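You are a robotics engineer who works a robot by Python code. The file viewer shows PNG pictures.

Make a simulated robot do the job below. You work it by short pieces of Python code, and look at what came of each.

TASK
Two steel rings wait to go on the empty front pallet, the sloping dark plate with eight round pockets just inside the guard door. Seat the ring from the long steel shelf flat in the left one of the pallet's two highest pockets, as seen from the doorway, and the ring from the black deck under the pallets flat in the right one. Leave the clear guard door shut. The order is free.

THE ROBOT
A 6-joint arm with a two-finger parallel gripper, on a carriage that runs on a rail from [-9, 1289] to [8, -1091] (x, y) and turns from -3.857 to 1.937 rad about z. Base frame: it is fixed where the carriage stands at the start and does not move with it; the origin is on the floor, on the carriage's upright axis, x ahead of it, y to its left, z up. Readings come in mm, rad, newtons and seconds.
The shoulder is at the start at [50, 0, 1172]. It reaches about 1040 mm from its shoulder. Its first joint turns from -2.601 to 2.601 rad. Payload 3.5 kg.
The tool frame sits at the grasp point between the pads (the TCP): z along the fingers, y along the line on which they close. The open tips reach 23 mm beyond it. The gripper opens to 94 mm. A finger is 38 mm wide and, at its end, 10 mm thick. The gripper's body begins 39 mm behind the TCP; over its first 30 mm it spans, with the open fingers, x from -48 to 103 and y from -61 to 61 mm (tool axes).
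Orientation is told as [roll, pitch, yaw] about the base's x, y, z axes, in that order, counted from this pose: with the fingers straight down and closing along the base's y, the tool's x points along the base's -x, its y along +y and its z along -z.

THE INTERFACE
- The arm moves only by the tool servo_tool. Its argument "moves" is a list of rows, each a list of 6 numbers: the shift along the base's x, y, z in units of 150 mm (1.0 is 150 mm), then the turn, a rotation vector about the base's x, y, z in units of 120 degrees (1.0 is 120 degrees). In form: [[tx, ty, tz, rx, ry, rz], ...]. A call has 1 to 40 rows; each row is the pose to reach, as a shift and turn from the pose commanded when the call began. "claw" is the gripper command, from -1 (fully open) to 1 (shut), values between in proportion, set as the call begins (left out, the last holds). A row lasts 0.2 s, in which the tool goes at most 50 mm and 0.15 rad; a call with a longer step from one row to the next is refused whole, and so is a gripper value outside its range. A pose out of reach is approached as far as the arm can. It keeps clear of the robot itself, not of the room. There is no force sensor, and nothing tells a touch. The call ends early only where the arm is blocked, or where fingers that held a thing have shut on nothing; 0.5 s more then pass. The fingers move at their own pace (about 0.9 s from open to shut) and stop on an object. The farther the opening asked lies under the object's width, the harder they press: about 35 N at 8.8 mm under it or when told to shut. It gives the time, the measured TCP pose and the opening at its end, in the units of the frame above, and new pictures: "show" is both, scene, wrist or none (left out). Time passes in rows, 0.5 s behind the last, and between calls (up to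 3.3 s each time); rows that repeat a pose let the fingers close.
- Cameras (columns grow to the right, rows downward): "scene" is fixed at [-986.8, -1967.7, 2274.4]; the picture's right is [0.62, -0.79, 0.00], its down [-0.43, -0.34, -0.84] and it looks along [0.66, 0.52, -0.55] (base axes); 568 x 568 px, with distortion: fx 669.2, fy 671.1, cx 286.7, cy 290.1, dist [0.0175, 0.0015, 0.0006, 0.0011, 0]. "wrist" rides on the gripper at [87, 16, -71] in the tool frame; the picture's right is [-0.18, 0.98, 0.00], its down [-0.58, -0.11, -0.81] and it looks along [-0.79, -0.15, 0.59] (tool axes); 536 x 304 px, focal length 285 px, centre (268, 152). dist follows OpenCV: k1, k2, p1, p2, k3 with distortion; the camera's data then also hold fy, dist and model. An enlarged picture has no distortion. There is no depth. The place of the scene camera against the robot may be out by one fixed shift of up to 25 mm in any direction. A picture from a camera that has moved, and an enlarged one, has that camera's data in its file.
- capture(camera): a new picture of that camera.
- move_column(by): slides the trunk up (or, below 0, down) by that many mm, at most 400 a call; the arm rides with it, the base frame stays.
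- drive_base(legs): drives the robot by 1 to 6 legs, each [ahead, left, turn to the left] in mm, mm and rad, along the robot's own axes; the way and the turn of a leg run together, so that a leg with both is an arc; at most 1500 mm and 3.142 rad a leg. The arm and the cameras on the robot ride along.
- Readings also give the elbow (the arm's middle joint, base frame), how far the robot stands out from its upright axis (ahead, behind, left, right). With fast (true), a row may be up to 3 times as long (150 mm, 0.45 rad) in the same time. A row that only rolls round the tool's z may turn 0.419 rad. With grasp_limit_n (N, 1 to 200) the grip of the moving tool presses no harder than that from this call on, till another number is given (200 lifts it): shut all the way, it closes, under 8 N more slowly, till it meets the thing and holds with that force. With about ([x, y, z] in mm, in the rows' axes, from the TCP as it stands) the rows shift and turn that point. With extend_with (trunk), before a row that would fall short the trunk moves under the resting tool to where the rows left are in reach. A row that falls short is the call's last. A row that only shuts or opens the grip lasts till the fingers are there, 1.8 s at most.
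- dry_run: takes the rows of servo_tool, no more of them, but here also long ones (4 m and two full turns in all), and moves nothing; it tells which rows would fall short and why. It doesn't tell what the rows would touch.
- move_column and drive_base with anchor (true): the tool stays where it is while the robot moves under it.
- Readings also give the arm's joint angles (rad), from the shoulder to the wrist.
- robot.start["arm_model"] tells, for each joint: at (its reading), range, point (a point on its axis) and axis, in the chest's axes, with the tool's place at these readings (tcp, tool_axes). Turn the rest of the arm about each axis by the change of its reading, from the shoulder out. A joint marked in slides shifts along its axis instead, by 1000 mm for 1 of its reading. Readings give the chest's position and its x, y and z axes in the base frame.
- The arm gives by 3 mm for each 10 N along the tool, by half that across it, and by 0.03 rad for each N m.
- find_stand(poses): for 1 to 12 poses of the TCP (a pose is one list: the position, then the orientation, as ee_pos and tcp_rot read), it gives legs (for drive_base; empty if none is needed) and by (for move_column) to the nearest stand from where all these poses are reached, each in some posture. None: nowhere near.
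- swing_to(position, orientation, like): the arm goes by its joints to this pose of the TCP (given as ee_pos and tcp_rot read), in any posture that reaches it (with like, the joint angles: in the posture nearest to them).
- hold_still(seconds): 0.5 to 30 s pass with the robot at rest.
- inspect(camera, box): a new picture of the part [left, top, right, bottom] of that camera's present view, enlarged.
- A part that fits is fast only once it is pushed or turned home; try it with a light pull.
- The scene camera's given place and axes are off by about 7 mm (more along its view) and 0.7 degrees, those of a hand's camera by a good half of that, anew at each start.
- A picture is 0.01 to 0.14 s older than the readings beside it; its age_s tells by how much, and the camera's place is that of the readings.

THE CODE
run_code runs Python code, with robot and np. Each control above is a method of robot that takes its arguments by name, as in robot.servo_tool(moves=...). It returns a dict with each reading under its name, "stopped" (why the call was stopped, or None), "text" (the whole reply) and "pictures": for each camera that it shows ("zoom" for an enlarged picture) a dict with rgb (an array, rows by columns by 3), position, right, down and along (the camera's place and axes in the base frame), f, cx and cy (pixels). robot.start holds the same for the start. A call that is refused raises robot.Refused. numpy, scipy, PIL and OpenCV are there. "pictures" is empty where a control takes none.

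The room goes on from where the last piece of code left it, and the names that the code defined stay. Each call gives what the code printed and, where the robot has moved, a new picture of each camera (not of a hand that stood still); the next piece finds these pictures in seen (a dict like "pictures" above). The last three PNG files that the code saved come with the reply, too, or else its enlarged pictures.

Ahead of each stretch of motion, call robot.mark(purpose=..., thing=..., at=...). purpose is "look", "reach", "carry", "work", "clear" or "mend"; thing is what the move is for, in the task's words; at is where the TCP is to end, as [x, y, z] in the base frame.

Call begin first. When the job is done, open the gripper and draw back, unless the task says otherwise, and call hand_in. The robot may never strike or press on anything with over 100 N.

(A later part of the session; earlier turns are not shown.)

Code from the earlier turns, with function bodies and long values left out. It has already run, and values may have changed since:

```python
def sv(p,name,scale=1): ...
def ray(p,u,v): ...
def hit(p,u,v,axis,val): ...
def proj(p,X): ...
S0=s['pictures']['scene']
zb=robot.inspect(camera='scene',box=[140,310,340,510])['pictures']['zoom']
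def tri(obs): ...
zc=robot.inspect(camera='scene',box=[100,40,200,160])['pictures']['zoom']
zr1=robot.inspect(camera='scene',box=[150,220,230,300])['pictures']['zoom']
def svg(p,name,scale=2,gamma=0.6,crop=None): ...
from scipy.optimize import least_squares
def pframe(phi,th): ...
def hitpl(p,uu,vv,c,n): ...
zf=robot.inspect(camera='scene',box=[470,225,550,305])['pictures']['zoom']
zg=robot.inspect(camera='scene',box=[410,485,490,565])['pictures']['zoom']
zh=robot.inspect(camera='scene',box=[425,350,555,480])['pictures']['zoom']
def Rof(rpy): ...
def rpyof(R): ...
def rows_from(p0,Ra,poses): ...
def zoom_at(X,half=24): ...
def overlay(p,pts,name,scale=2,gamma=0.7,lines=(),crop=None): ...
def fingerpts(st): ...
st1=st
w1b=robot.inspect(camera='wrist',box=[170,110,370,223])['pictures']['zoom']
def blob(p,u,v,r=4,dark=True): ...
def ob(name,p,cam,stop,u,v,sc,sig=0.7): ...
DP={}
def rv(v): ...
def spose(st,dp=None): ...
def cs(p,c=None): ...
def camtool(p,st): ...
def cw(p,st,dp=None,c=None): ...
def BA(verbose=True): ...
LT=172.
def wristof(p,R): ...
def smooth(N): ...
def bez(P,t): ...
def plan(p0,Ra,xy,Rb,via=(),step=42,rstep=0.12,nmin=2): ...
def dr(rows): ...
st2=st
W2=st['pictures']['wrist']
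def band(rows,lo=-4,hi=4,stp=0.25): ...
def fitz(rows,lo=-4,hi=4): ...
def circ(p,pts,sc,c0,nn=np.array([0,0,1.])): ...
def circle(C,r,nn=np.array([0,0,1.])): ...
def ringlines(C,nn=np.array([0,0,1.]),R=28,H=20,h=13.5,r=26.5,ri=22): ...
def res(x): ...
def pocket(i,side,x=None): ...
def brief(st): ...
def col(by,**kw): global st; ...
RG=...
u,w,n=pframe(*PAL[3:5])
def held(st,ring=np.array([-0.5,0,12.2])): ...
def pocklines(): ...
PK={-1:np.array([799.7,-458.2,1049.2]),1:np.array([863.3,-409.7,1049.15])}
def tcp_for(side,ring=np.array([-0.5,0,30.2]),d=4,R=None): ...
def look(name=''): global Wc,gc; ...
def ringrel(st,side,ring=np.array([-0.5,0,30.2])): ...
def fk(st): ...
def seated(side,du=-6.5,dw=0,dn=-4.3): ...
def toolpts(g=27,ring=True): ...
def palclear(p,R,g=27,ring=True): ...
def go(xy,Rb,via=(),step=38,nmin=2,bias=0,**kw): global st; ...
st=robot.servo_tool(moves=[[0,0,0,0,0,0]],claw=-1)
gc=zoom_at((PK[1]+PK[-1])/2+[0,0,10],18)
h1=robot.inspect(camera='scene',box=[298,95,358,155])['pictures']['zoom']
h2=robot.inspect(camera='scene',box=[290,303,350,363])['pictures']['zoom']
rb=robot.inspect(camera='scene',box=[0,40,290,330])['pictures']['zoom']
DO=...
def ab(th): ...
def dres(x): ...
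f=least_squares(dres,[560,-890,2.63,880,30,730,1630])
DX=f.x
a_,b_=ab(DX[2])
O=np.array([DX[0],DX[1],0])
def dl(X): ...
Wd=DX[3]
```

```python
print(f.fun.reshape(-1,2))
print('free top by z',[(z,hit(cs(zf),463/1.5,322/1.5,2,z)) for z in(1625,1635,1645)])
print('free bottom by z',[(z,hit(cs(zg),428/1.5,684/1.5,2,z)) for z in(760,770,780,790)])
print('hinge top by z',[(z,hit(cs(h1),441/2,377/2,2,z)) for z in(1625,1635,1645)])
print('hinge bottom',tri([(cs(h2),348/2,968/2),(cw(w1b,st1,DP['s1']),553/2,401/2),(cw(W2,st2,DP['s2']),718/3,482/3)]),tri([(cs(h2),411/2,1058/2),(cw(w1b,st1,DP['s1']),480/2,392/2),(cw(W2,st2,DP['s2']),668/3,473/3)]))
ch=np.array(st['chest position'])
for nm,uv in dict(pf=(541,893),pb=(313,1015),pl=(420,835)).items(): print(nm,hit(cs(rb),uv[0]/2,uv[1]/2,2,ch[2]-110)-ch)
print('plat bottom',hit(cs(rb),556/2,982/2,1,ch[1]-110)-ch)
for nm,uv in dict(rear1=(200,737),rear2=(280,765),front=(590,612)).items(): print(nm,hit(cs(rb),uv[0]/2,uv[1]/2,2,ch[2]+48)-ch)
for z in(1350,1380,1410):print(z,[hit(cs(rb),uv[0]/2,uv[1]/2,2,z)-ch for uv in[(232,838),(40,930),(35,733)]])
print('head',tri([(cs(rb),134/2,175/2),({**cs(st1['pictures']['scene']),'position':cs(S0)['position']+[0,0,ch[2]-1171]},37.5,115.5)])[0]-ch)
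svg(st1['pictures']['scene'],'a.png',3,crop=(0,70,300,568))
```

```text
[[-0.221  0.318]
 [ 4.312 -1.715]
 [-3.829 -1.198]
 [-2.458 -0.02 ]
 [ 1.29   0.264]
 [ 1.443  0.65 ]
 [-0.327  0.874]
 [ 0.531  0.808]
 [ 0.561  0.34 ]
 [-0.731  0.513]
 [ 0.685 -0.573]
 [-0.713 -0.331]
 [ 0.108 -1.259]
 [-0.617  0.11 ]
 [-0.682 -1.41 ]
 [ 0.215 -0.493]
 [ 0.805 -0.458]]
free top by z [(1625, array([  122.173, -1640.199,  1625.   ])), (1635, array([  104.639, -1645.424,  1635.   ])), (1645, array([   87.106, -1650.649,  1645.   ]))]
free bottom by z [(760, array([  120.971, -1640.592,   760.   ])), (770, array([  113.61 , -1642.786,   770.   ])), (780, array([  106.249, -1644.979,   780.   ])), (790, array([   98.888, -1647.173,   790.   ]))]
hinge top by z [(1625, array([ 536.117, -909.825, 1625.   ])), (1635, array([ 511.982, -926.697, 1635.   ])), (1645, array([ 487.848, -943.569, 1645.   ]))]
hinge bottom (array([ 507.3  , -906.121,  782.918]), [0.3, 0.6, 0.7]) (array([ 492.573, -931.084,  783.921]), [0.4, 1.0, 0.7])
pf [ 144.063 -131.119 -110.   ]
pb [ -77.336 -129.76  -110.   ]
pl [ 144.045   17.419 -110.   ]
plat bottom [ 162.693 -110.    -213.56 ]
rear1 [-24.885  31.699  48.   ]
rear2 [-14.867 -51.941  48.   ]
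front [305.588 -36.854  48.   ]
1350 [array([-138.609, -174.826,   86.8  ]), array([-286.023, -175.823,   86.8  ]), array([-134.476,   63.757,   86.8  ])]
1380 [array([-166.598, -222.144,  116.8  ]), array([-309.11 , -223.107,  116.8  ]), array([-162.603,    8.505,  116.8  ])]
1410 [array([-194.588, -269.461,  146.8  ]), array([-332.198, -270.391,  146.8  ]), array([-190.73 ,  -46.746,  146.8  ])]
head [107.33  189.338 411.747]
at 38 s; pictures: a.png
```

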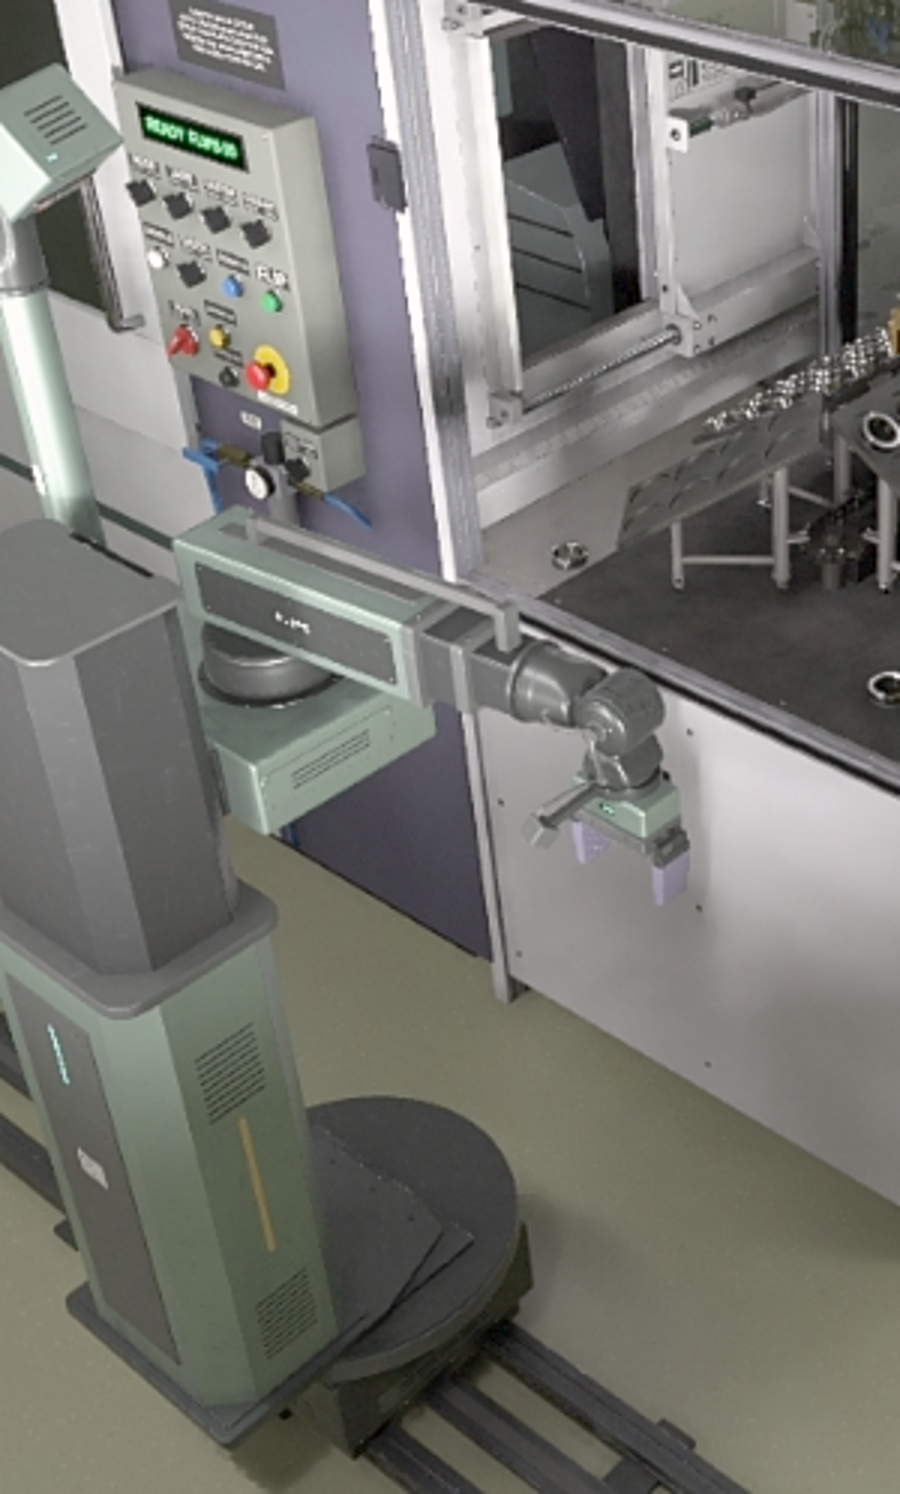

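```python
pb=hit(cs(rb),412/2,270/2,0,625);print('panel back',pb,'front',hit(cs(rb),363/2,292/2,1,pb[1]))
pf=hit(cs(rb),363/2,292/2,1,pb[1]);print('estop',hit(cs(rb),335/2,607/2,0,pf[0]-35),'wall',hit(cs(zb),88/1.6,358/1.6,2,0))
H=np.array([541.,-917,0]);AS,BS=848.,-20.
def stile(th): a,b=ab(th);return H+AS*a+BS*b
def Rh(psi):
    z=np.array([np.cos(psi),np.sin(psi),0]);x=np.array([0,0,-1.]);return np.stack([x,np.cross(z,x),z],1)
D=np.radians
print(stile(D(150.4)),Rh(0))
body=np.array([(165,-115),(165,115),(-80,-115),(-100,-125),(-287,-125),(-287,125),(110,190),(110,320)])
def segd(P,A,B):
    t=np.clip((P-A)@(B-A)/((B-A)@(B-A)),0,1);return np.linalg.norm(P-(A+t[:,None]*(B-A)),axis=1)
def evalp(th,rho,ys,hd=-40):
    psi=D(th-90+rho);T=stile(D(th));W=T-LT*Rh(psi)[:,2]
    C=np.array([-0.0071*ys,ys]);Rz=rv([0,0,D(hd)])[:2,:2];S=C+Rz@[50,0];v=W[:2]-S;az=np.degrees(np.arctan2(v[1],v[0]))
    a,b=ab(D(th));cl=segd(body@Rz.T+C,(H-35*b)[:2],(H-35*b+910*a)[:2]).min()
    return dict(th=th,rho=rho,r=round(np.linalg.norm(v)),az=round(az),pitch=round(np.degrees(psi)-az),clear=round(cl))
for ys,l in[(-810,[(150.4,-48),(140,-46),(130,-46),(124,-46)]),(-520,[(124,-46),(110,-38),(95,-40),(85,-44)]),(90,[(85,-44),(70,-25),(55,-5),(48,5)]),(460,[(48,5),(30,22),(20,35),(10,55),(0,80)])]:
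    print(ys)
    for th,rho in l:print('  ',evalp(th,rho,ys))
p0,Ra=spose(st)
Rb=Rh(D(32));wb=np.array([53,-370])+480*np.array([np.cos(D(-68)),np.sin(D(-68))]);xy=wb+LT*Rb[:2,2]
path=plan(p0,Ra,xy,Rb,via=[(600,-340),(480,-680)],step=42)
def ringclear(p,R):
    Wd=toolpts(47,False)@R.T+p;o=[]
    for k in(1,-1):
        Y=Wd-seated(k);o.append(np.hypot(np.clip(np.hypot(Y@u,Y@w)-27.3,0,None),np.clip(Y@n,0,None)).min())
    return round(min(o))
for p,R in path:print(p.round(),wristof(p,R).round(),round(np.linalg.norm(wristof(p,R)[:2]-[53,-370])),ringclear(p,R),palclear(p,R,47,False)[0])
print(band(rows_from(p0,Ra,path)))
```

```text
panel back [ 625.     187.447 1393.887] front [ 562.884  187.447 1387.918]
estop [ 527.884  277.817 1033.32 ] wall [620.429  84.19    0.   ]
[  104.747 -1644.453     0.   ] [[ 0. -0.  1.]
 [ 0.  1.  0.]
 [-1.  0.  0.]]
-810
   {'th': 150.4, 'rho': -48, 'r': 846, 'az': -97, 'pitch': 110, 'clear': 300}
   {'th': 140, 'rho': -46, 'r': 761, 'az': -108, 'pitch': 112, 'clear': 279}
   {'th': 130, 'rho': -46, 'r': 676, 'az': -120, 'pitch': 114, 'clear': 209}
   {'th': 124, 'rho': -46, 'r': 629, 'az': -128, 'pitch': 116, 'clear': 163}
-520
   {'th': 124, 'rho': -46, 'r': 875, 'az': -116, 'pitch': 104, 'clear': 404}
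   {'th': 110, 'rho': -38, 'r': 748, 'az': -129, 'pitch': 111, 'clear': 321}
   {'th': 95, 'rho': -40, 'r': 584, 'az': -147, 'pitch': 112, 'clear': 209}
   {'th': 85, 'rho': -44, 'r': 478, 'az': -163, 'pitch': 114, 'clear': 125}
90
   {'th': 85, 'rho': -44, 'r': 877, 'az': -121, 'pitch': 72, 'clear': 732}
   {'th': 70, 'rho': -25, 'r': 681, 'az': -127, 'pitch': 82, 'clear': 562}
   {'th': 55, 'rho': -5, 'r': 477, 'az': -131, 'pitch': 91, 'clear': 350}
   {'th': 48, 'rho': 5, 'r': 383, 'az': -131, 'pitch': 94, 'clear': 242}
460
   {'th': 48, 'rho': 5, 'r': 704, 'az': -111, 'pitch': 74, 'clear': 571}
   {'th': 30, 'rho': 22, 'r': 496, 'az': -94, 'pitch': 56, 'clear': 383}
   {'th': 20, 'rho': 35, 'r': 452, 'az': -78, 'pitch': 43, 'clear': 381}
   {'th': 10, 'rho': 55, 'r': 487, 'az': -63, 'pitch': 38, 'clear': 463}
   {'th': 0, 'rho': 80, 'r': 588, 'az': -53, 'pitch': 43, 'clear': 588}
[ 838. -394. 1115.] [ 780. -331. 1264.] 728 35 47
[ 819. -396. 1116.] [ 752. -338. 1264.] 700 37 50
[ 797. -403. 1118.] [ 721. -351. 1264.] 669 40 53
[ 774. -414. 1121.] [ 689. -371. 1264.] 636 43 55
[ 751. -431. 1126.] [ 655. -397. 1264.] 603 55 59
[ 729. -452. 1131.] [ 623. -427. 1264.] 572 69 70
[ 706. -475. 1138.] [ 590. -461. 1264.] 545 81 85
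[ 683. -501. 1147.] [ 558. -498. 1264.] 521 101 103
[ 659. -527. 1156.] [ 526. -536. 1264.] 501 128 128
[ 634. -554. 1167.] [ 494. -575. 1264.] 486 161 158
[ 607. -581. 1179.] [ 461. -613. 1264.] 475 198 193
[ 579. -607. 1191.] [ 429. -650. 1264.] 469 237 231
[ 549. -632. 1204.] [ 397. -684. 1264.] 466 277 270
[ 518. -654. 1216.] [ 365. -716. 1264.] 466 318 310
[ 487. -674. 1228.] [ 334. -744. 1264.] 468 358 349
[ 456. -691. 1239.] [ 305. -768. 1264.] 471 396 386
[ 427. -705. 1249.] [ 277. -788. 1264.] 474 430 418
[ 401. -716. 1257.] [ 253. -803. 1264.] 477 461 445
[ 379. -724. 1264.] [ 233. -815. 1264.] 480 485 468
[-1.5, -1.25, -1.0, -0.75, -0.5]
at 38 s; pictures: scene, wrist
```

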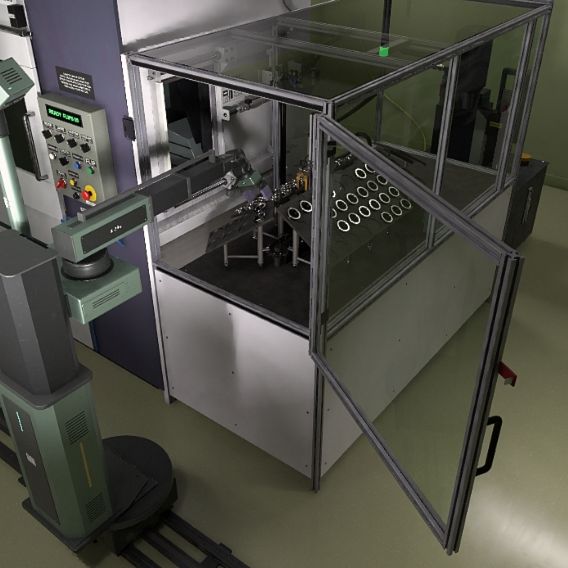

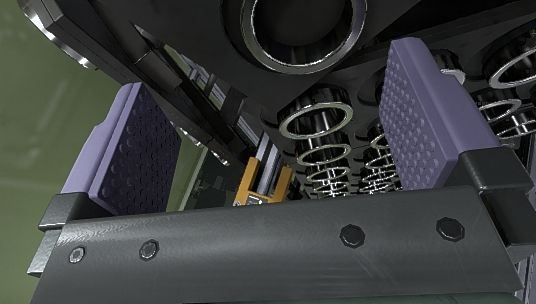

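```python
for ys,l in[(-780,[(150.4,-46),(140,-44),(130,-45),(123,-46)]),(-500,[(123,-46),(110,-38),(95,-40),(83,-44)]),(60,[(83,-44),(70,-25),(55,-5),(52,3)]),(470,[(52,3),(30,22),(20,35),(10,55),(0,80)])]:
    print(ys)
    for th,rho in l:print('  ',evalp(th,rho,ys,-90))
for P in([[0,-2020,1091,0,0,-1.57]],[[-800,-900,1091,0,0,-2.5]],[[-700,-370,1091,0,0,-2.5]]):
    print(robot.find_stand(poses=P)['text'])
def fitz2(rows,lo=-5,hi=5,slopes=(0,-1,1,-2,2)):
    best=None;N=len(rows)
    for sl in slopes:
        rr=[list(r) for r in rows]
        for i,r in enumerate(rr):r[2]+=sl*(i/max(N-1,1)-0.5)/150
        ok=band(rr,lo,hi)
        if ok and (best is None or len(ok)>best[0]): best=(len(ok),sl,ok,rr)
    if best is None: print('NO DZ',dr(rows));return None
    _,sl,ok,rr=best;dz=(ok[0]+ok[-1])/2;print('slope',sl,'dz',ok[0],ok[-1])
    for r in rr:r[2]+=dz/150
    return rr
Rb=Rh(D(82));wb=np.array([53,-370])+430*np.array([np.cos(D(-18)),np.sin(D(-18))]);xy=wb+LT*Rb[:2,2]
for step,rs in((42,0.12),(48,0.14)):
    path=plan(p0,Ra,xy,Rb,via=[(620,-350)],step=step,rstep=rs)
    rows=fitz2(rows_from(p0,Ra,path),-4,2);print(len(path))
for p,R in path:print(p.round(),wristof(p,R).round(),round(np.linalg.norm(wristof(p,R)[:2]-[53,-370])),ringclear(p,R),palclear(p,R,47,False)[0])
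```

```text
-780
   {'th': 150.4, 'rho': -46, 'r': 860, 'az': -94, 'pitch': 109, 'clear': 166}
   {'th': 140, 'rho': -44, 'r': 767, 'az': -105, 'pitch': 111, 'clear': 147}
   {'th': 130, 'rho': -45, 'r': 672, 'az': -116, 'pitch': 111, 'clear': 124}
   {'th': 123, 'rho': -46, 'r': 607, 'az': -126, 'pitch': 113, 'clear': 105}
-500
   {'th': 123, 'rho': -46, 'r': 850, 'az': -114, 'pitch': 101, 'clear': 341}
   {'th': 110, 'rho': -38, 'r': 726, 'az': -126, 'pitch': 108, 'clear': 328}
   {'th': 95, 'rho': -40, 'r': 553, 'az': -144, 'pitch': 109, 'clear': 253}
   {'th': 83, 'rho': -44, 'r': 425, 'az': -165, 'pitch': 114, 'clear': 136}
60
   {'th': 83, 'rho': -44, 'r': 784, 'az': -121, 'pitch': 70, 'clear': 691}
   {'th': 70, 'rho': -25, 'r': 619, 'az': -127, 'pitch': 82, 'clear': 504}
   {'th': 55, 'rho': -5, 'r': 416, 'az': -131, 'pitch': 91, 'clear': 270}
   {'th': 52, 'rho': 3, 'r': 387, 'az': -131, 'pitch': 96, 'clear': 228}
470
   {'th': 52, 'rho': 3, 'r': 745, 'az': -110, 'pitch': 75, 'clear': 635}
   {'th': 30, 'rho': 22, 'r': 487, 'az': -90, 'pitch': 52, 'clear': 416}
   {'th': 20, 'rho': 35, 'r': 454, 'az': -73, 'pitch': 38, 'clear': 386}
   {'th': 10, 'rho': 55, 'r': 499, 'az': -58, 'pitch': 33, 'clear': 388}
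   {'th': 0, 'rho': 80, 'r': 606, 'az': -49, 'pitch': 39, 'clear': 449}
legs: None
by: None
legs: [[4.8, -370.9, 0.0], [0.0, 0.0, -1.571]]
by: 0.0
legs: [[0.0, 0.0, -1.047]]
by: 0.0
slope -2 dz -2.25 0.75
22
slope -2 dz -2.25 0.75
19
[ 850. -390. 1114.] [ 792. -330. 1264.] 740 34 43
[ 843. -382. 1113.] [ 777. -332. 1264.] 725 39 43
[ 834. -372. 1114.] [ 760. -335. 1264.] 708 37 46
[ 824. -362. 1115.] [ 741. -340. 1264.] 689 39 50
[ 811. -351. 1118.] [ 720. -345. 1264.] 668 43 56
[ 796. -339. 1123.] [ 698. -352. 1264.] 646 52 65
[ 778. -328. 1129.] [ 676. -360. 1264.] 623 64 77
[ 758. -318. 1138.] [ 653. -370. 1264.] 600 81 93
[ 735. -310. 1148.] [ 630. -381. 1264.] 577 101 110
[ 710. -303. 1160.] [ 607. -393. 1264.] 554 123 130
[ 683. -298. 1173.] [ 585. -406. 1264.] 533 146 152
[ 656. -296. 1187.] [ 564. -420. 1264.] 513 166 174
[ 627. -297. 1201.] [ 544. -433. 1264.] 495 186 190
[ 599. -300. 1214.] [ 526. -447. 1264.] 479 207 206
[ 571. -305. 1227.] [ 509. -461. 1264.] 465 228 222
[ 546. -311. 1239.] [ 494. -473. 1264.] 453 248 239
[ 522. -318. 1249.] [ 481. -485. 1264.] 443 265 254
[ 502. -326. 1257.] [ 471. -495. 1264.] 436 280 267
[ 486. -333. 1264.] [ 462. -503. 1264.] 430 291 279
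at 38 s; pictures: scene, wrist
```

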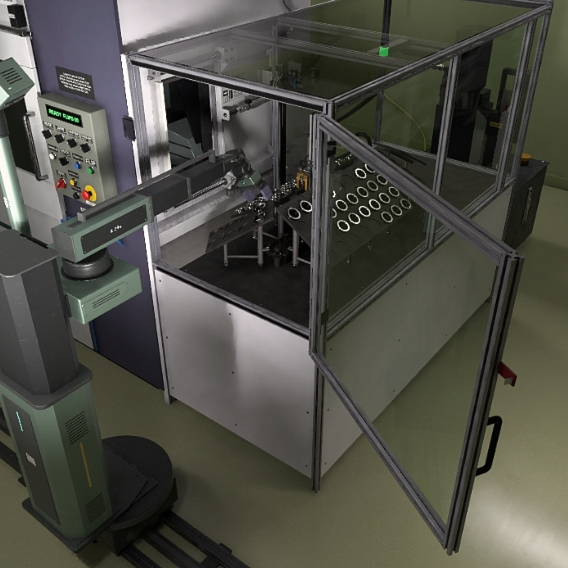

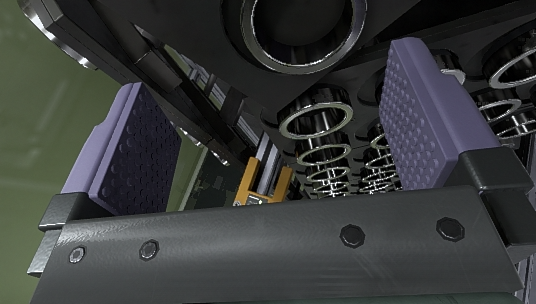

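```python
for r in rows:r[2]-=0.4/150
robot.mark(purpose='clear',thing='ring from the long steel shelf',at=[486,-333,1263])
st=robot.servo_tool(moves=rows);brief(st)
if np.linalg.norm(np.array(st['ee_pos'])-[486,-333,1263])<12:
    robot.mark(purpose='reach',thing='clear guard door',at=[45,-1265,1263])
    st=robot.drive_base(legs=[[240,-420,-1.565]]);print(st['text'])
```

```text
{'stopped': None, 'time_s': 42.2, 'ee_pos': [487.0, -333.2, 1263.5], 'tcp_rot': [-2.822, -1.565, -2.03], 'finger_gap': 94.2, 'joint angles': [0.304, 0.0, 0.016, 0.016, 1.576, -1.742, -1.571], 'chest position': [2.9, -370.3, 1262.7]}
time_s: 46.5
ee_pos: [26.9, -1274.8, 1263.2]
tcp_rot: [-3.018, -1.569, 2.842]
finger_gap: 94.2
joint angles: [0.304, 0.0, 0.016, 0.016, 1.574, -1.742, -1.571]
elbow: [-105.9, -1153.4, 1262.0]
trunk travel left (down, up): [-788.0, 182.0]
robot x, y, heading: [8.7, -789.7, -1.611]
stands out: [545.0, 2292.0, 220.0, 234.0]
chest position: [5.9, -789.8, 1263.4]
chest axes: [[-0.042, -0.9991, -0.0002], [0.9991, -0.042, -0.0003], [0.0003, -0.0002, 1.0]]
cut short: leg 1
at 46 s; pictures: scene, wrist
```

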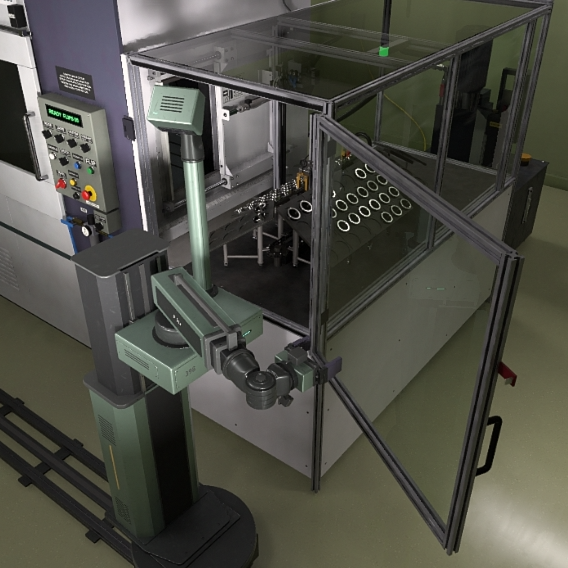

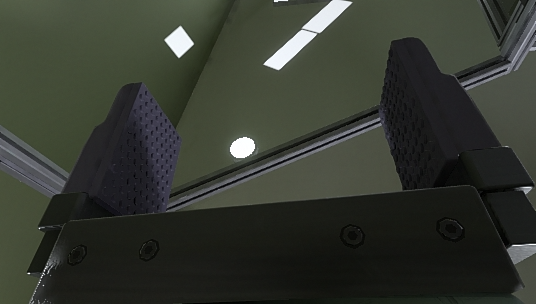

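```python
TH0=D(150.44)
def doorlines(th,dH=np.zeros(3)):
    a,b=ab(th);c=stile(th)+dH;ls=[]
    for i in(-15,15):
        for j in(-15,15): ls.append(np.array([c+i*a+j*b+[0,0,z] for z in np.linspace(1240,1635,12)]))
    for z in(1605,1635): ls.append(np.array([c-t*a-15*b+[0,0,z] for t in np.linspace(0,826,12)]))
    return ls
def wlook(th,name='a.png'):
    global Wd_
    Wd_=robot.capture(camera='wrist')['pictures']['wrist'];q=cw(Wd_,st)
    ls=[l[(l-q['position'])@q['along']>20] for l in doorlines(th)]
    overlay(q,[],name,3,0.6,lines=[l for l in ls if len(l)>1])
wlook(TH0)
p0,Ra=spose(st);print(Ra)
def lat(psi): return np.array([-np.sin(psi),np.cos(psi),0])
psi=D(9);Rb=Rh(psi);T=stile(TH0)-75*Rb[:,2]+12*lat(psi)
path=plan(p0,Ra,T[:2],Rb,via=[(-150,-1550)],step=44)
Sx=np.array([3.8,-839.8])
for p,R in path:
    v=wristof(p,R)[:2]-Sx;print(p.round(),round(np.linalg.norm(v)),round(np.degrees(np.arctan2(R[1,2],R[0,2])-np.arctan2(v[1],v[0]))))
rows=fitz2(rows_from(p0,Ra,path))
```

```text
[[ 0.002  0.175  0.985]
 [-0.001  0.985 -0.175]
 [-1.    -0.     0.002]]
[   27. -1296.  1263.] 454 100
[   27. -1325.  1263.] 485 100
[   27. -1359.  1263.] 524 101
[   26. -1398.  1263.] 567 101
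[   26. -1439.  1263.] 613 102
[   26. -1481.  1263.] 660 104
[   26. -1522.  1263.] 706 105
[   27. -1560.  1263.] 750 106
[   27. -1595.  1263.] 788 107
[   28. -1624.  1263.] 821 108
[   29. -1645.  1263.] 844 109
slope 1 dz -1.5 3.0
at 46 s; pictures: scene, wrist, a.png
```

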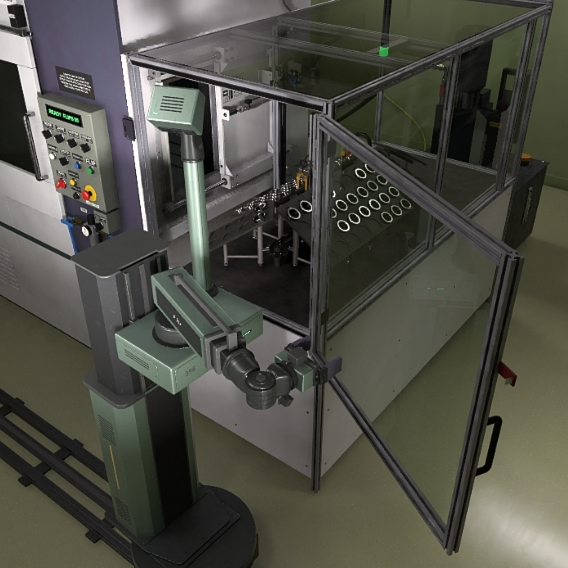

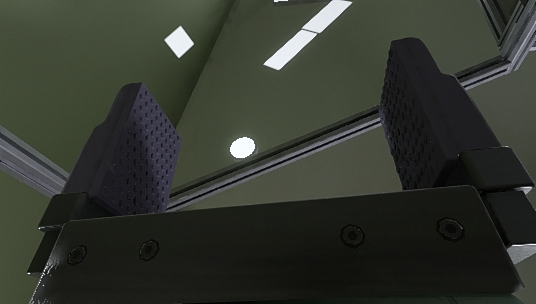

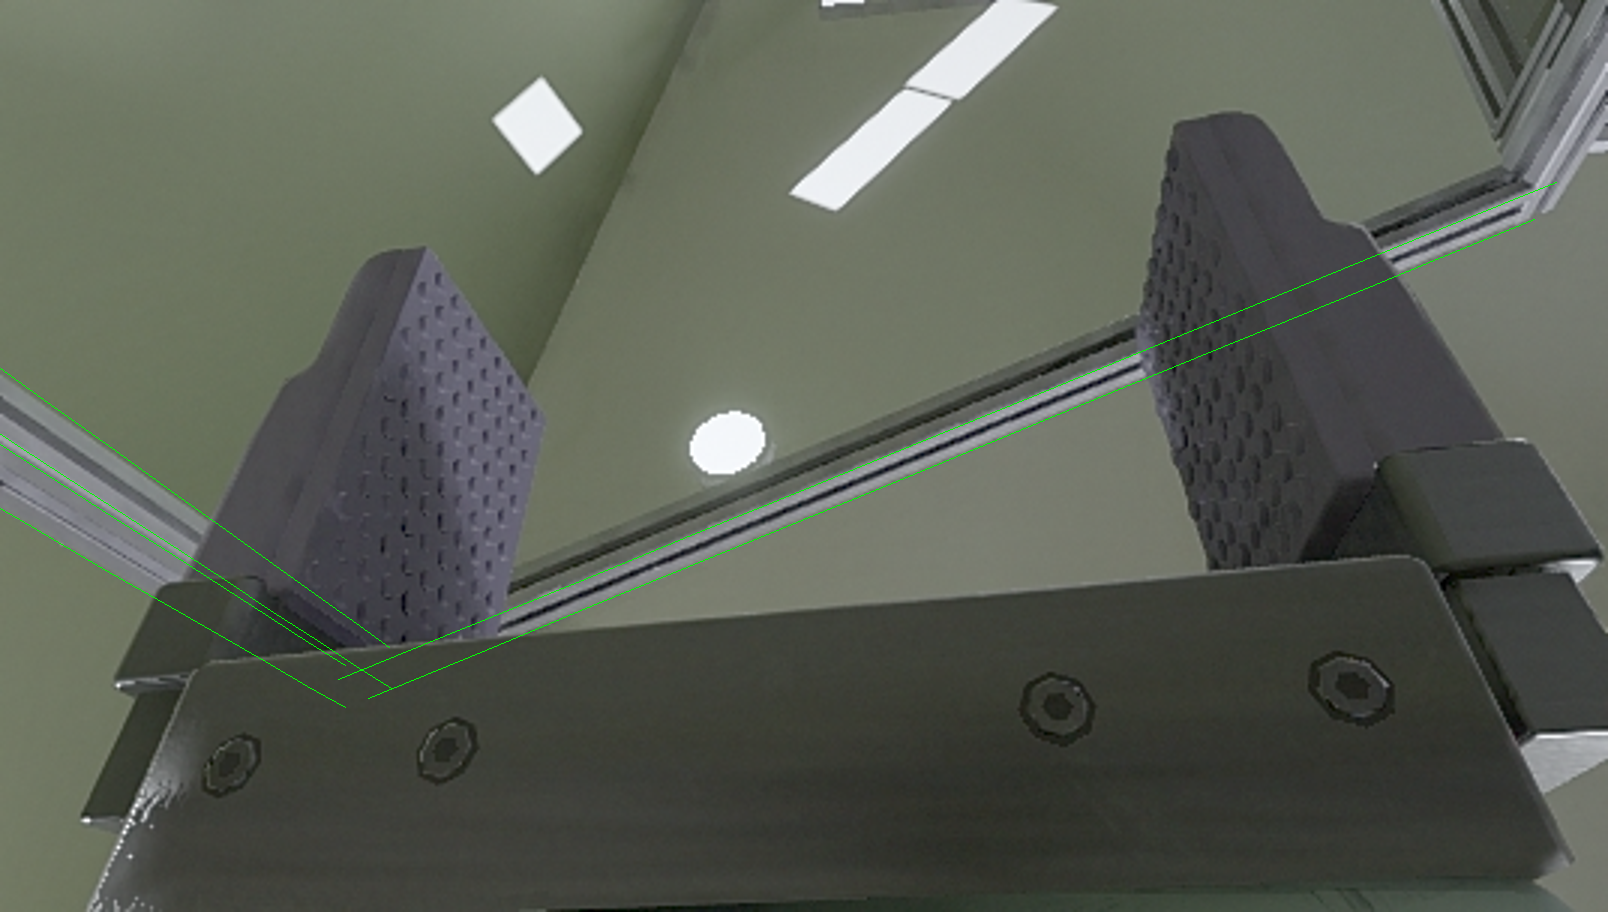

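```python
robot.mark(purpose='reach',thing='clear guard door',at=[29,-1645,1263])
st=robot.servo_tool(moves=rows);brief(st)
wlook(TH0)
def slook(th,half=40,name='b.png'):
    global gd
    gd=zoom_at(np.array(st['ee_pos']),half);overlay(cs(gd),fingerpts(st),name,2,0.6,lines=doorlines(th)[:4])
slook(TH0)
```

```text
{'stopped': None, 'time_s': 49.7, 'ee_pos': [26.5, -1647.2, 1263.9], 'tcp_rot': [-2.543, -1.568, 2.702], 'finger_gap': 94.2, 'joint angles': [0.133, 0.0, 0.223, 0.223, 1.574, -1.902, -1.573], 'chest position': [5.5, -789.5, 1263.4]}
at 50 s; pictures: scene, wrist, a.png, b.png
```

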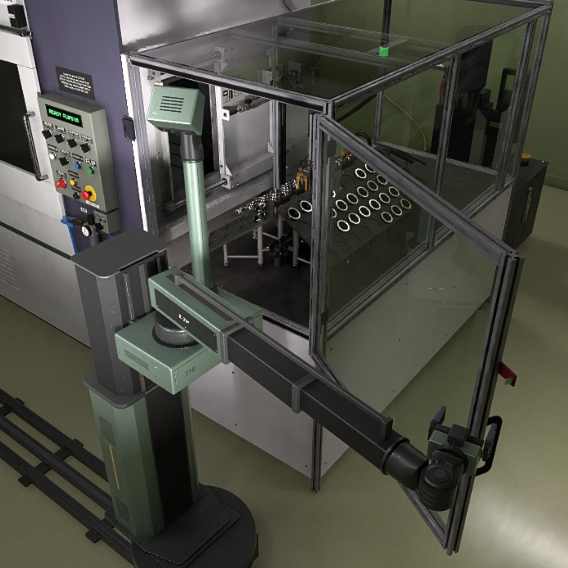

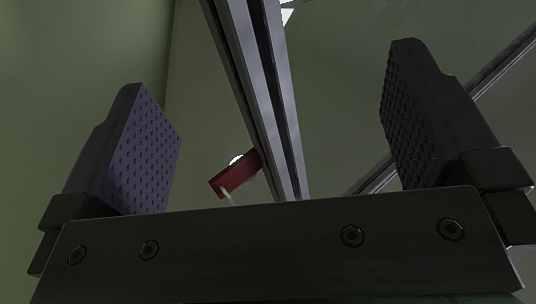

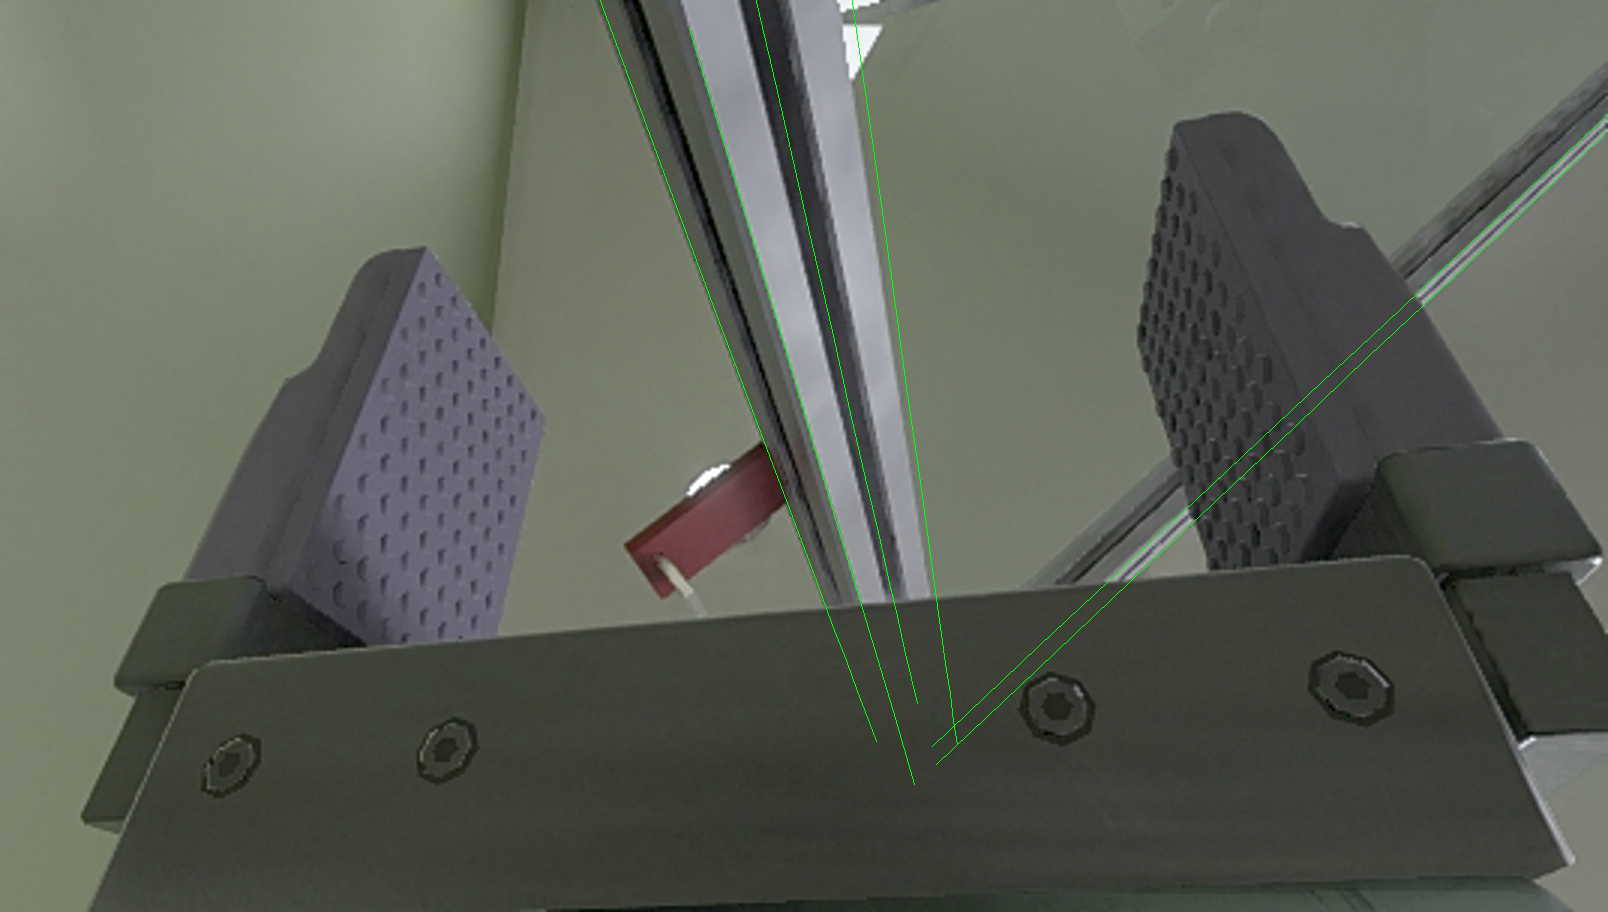

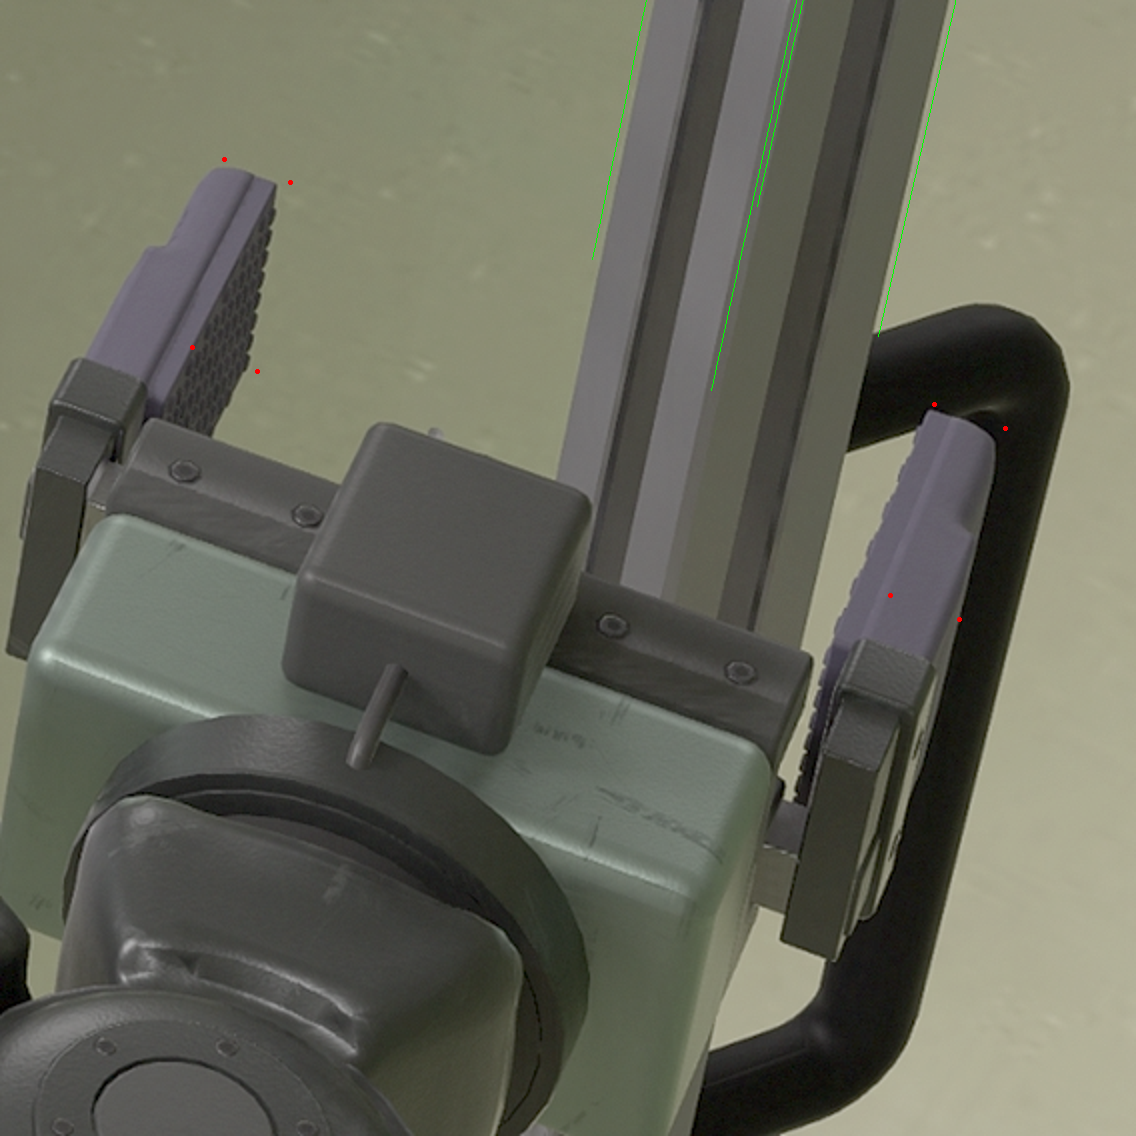

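```python
G=76.
def fork(thd,rho,zc=-3,gapoff=0):
    th=D(thd);a,b=ab(th);psi=D(thd-90+rho);R=Rh(psi);z=R[:,2];l=lat(psi);c=stile(th)
    if rho<=0:
        ext=-(15*a+15*b)@l
        T=c-zc*z+(G/2-ext-gapoff)*l
    else:
        P=c+15*b-(23-zc)*a;T=P-23*z+G/2*l
    return T,R
def mkrows(poses):
    p0,Ra=spose(st);p0=(p0+fk(st)[0])/2
    return rows_from(p0,Ra,[(np.r_[T[:2],p0[2]],R) for T,R in poses])
def report(poses):
    C=np.array(st['chest position'])+50*np.array(st['chest axes'][0]);prev=np.array(st['ee_pos'][:2])
    for T,R in poses:
        v=wristof(T,R)[:2]-C[:2];print(T[:2].round(),'step',round(np.linalg.norm(T[:2]-prev)),'r',round(np.linalg.norm(v)),'pitch',round(np.degrees(np.arctan2(R[1,2],R[0,2])-np.arctan2(v[1],v[0])),1));prev=T[:2]
def ease(N,k=3):
    v=np.minimum(1,np.minimum(np.arange(1,N+1),np.arange(N,0,-1))/(k+1));return np.cumsum(v)/v.sum()
poses=[fork(150.44,-50,55,8),fork(150.44,-48,27,8),fork(150.44,-47,6,8),fork(150.44,-46,-3,4)]
poses+=[fork(150.44+(124-150.44)*e,-46-1*e) for e in ease(15)]
report(poses);rows=fitz2(mkrows(poses),slopes=(0,-1,1))
```

```text
[   50. -1646.] step 23 r 847 pitch 108.8
[   77. -1642.] step 28 r 845 pitch 108.9
[   97. -1638.] step 21 r 841 pitch 108.4
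[  105. -1632.] step 10 r 838 pitch 108.9
[   97. -1624.] step 11 r 829 pitch 108.9
[   84. -1615.] step 16 r 818 pitch 108.9
[   64. -1601.] step 24 r 802 pitch 108.8
[   38. -1583.] step 32 r 781 pitch 108.7
[   13. -1563.] step 32 r 760 pitch 108.7
[  -12. -1542.] step 32 r 739 pitch 108.8
[  -35. -1520.] step 32 r 718 pitch 108.9
[  -58. -1498.] step 32 r 697 pitch 109.1
[  -80. -1474.] step 32 r 677 pitch 109.4
[ -101. -1450.] step 32 r 656 pitch 109.8
[ -121. -1425.] step 32 r 636 pitch 110.3
[ -140. -1399.] step 32 r 616 pitch 110.9
[ -153. -1379.] step 24 r 602 pitch 111.5
[ -162. -1366.] step 16 r 592 pitch 111.9
[ -167. -1359.] step 8 r 587 pitch 112.1
slope -1 dz -4.5 -1.75
at 50 s; pictures: scene, wrist
```

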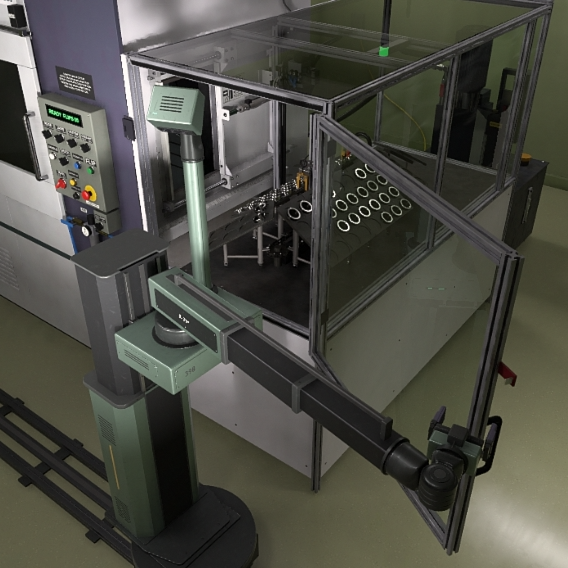

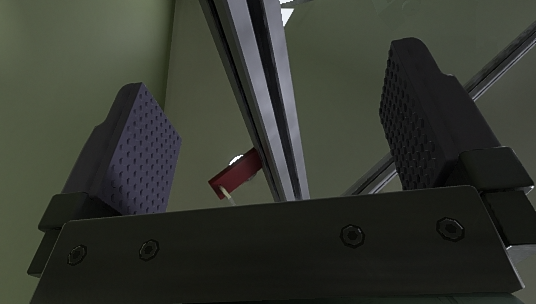

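```python
r1=[list(r) for r in rows[:4]]
for r in r1: r[0]-=1.5/150; r[1]-=1.2/150
robot.mark(purpose='reach',thing='clear guard door',at=[105,-1632,1263])
st=robot.servo_tool(moves=r1,claw=1-2*G/94);brief(st)
wlook(TH0);slook(TH0)
```

```text
{'stopped': None, 'time_s': 51.1, 'ee_pos': [104.2, -1631.0, 1262.3], 'tcp_rot': [1.298, -1.565, -1.047], 'finger_gap': 75.9, 'joint angles': [0.037, 0.0, 0.218, 0.218, 1.569, -1.902, -1.566], 'chest position': [5.6, -789.4, 1263.4]}
at 51 s; pictures: scene, wrist, a.png, b.png
```

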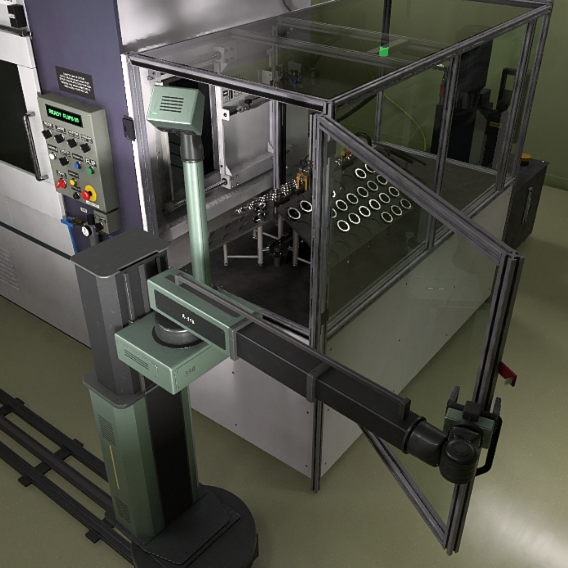

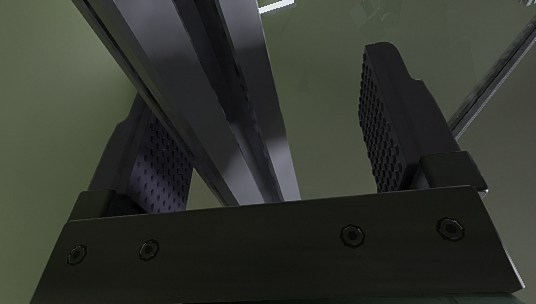

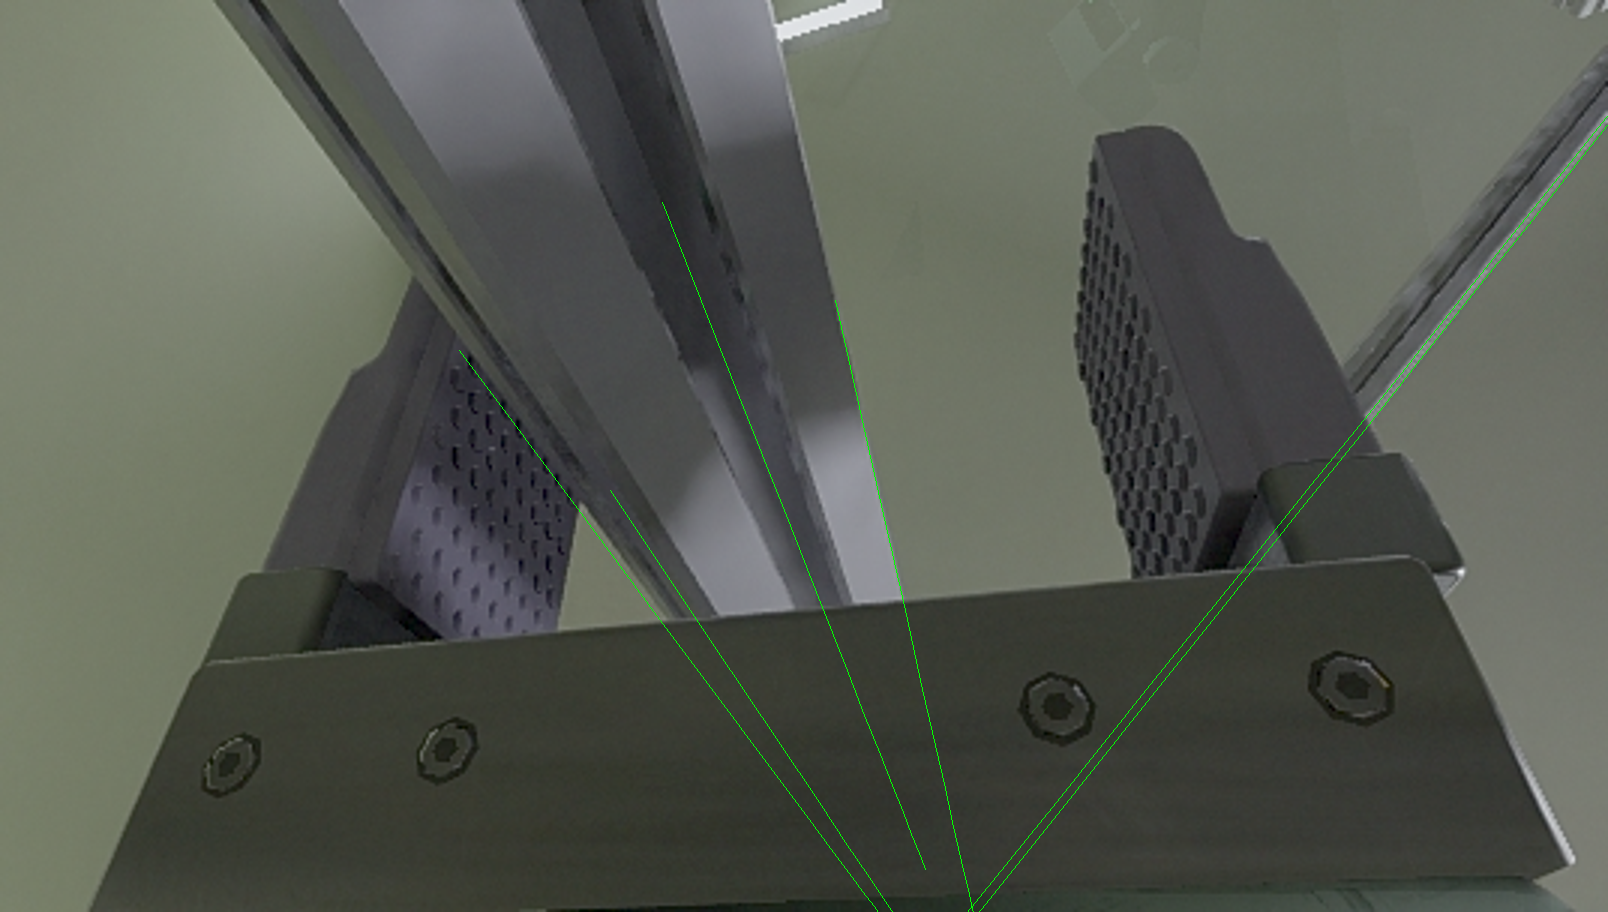

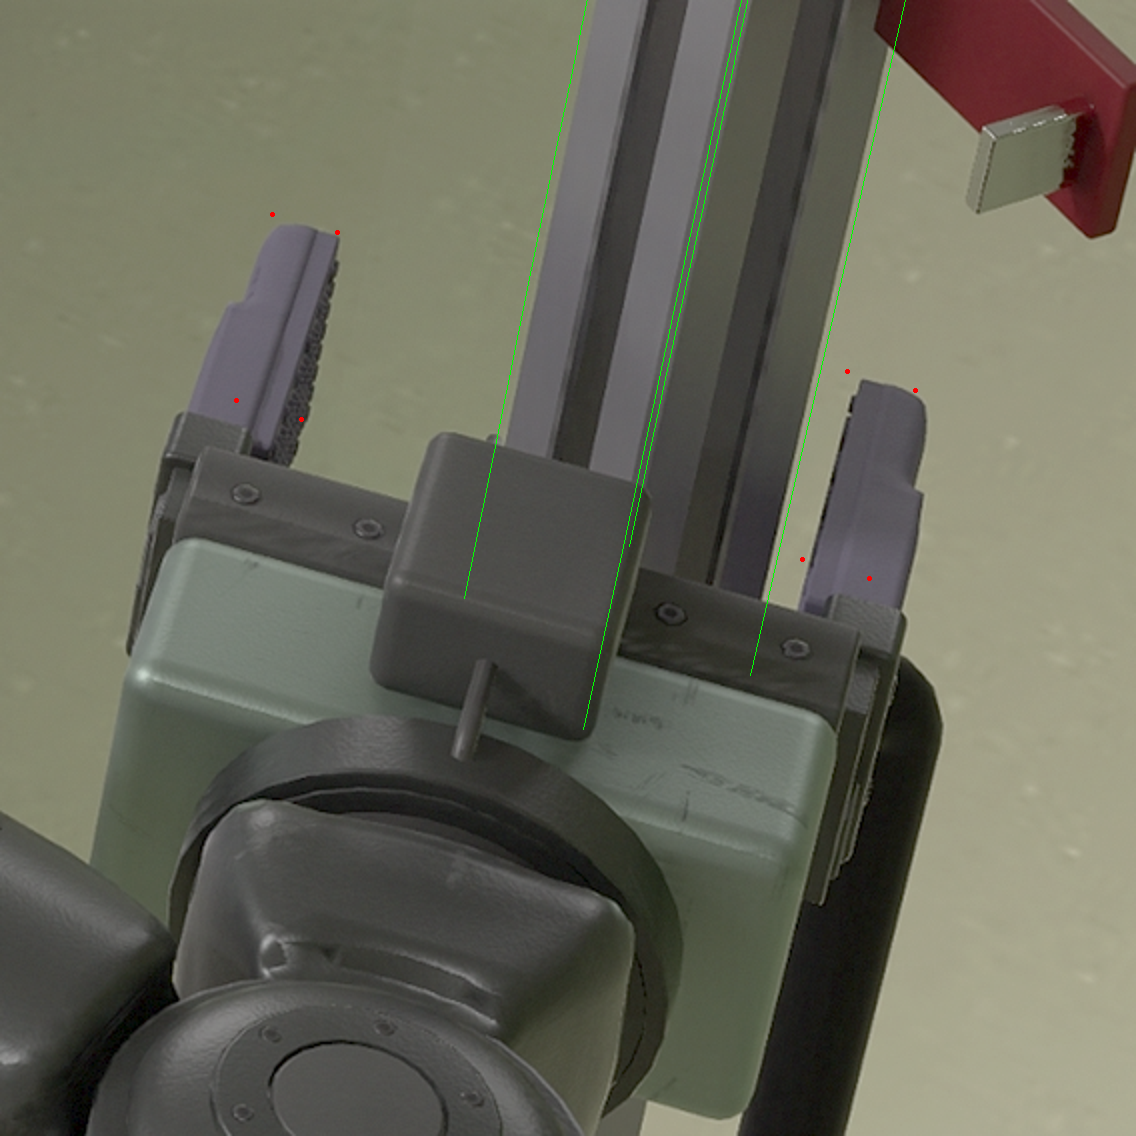

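```python
poses=[fork(150.44+(124-150.44)*e,-46-1*e) for e in ease(16,4)]
rows=fitz2(mkrows(poses),slopes=(0,-1,1))
robot.mark(purpose='work',thing='clear guard door',at=[-167,-1359,1263])
st=robot.servo_tool(moves=rows);brief(st)
wlook(D(124));slook(D(124))
```

```text
slope -1 dz -0.75 3.0
{'stopped': None, 'time_s': 54.6, 'ee_pos': [-165.3, -1360.9, 1262.7], 'tcp_rot': [-2.925, -1.566, 2.698], 'finger_gap': 76.0, 'joint angles': [0.567, 0.0, 0.094, 0.094, 1.574, -1.953, -1.571], 'chest position': [5.4, -789.4, 1263.4]}
at 55 s; pictures: scene, wrist, a.png, b.png
```

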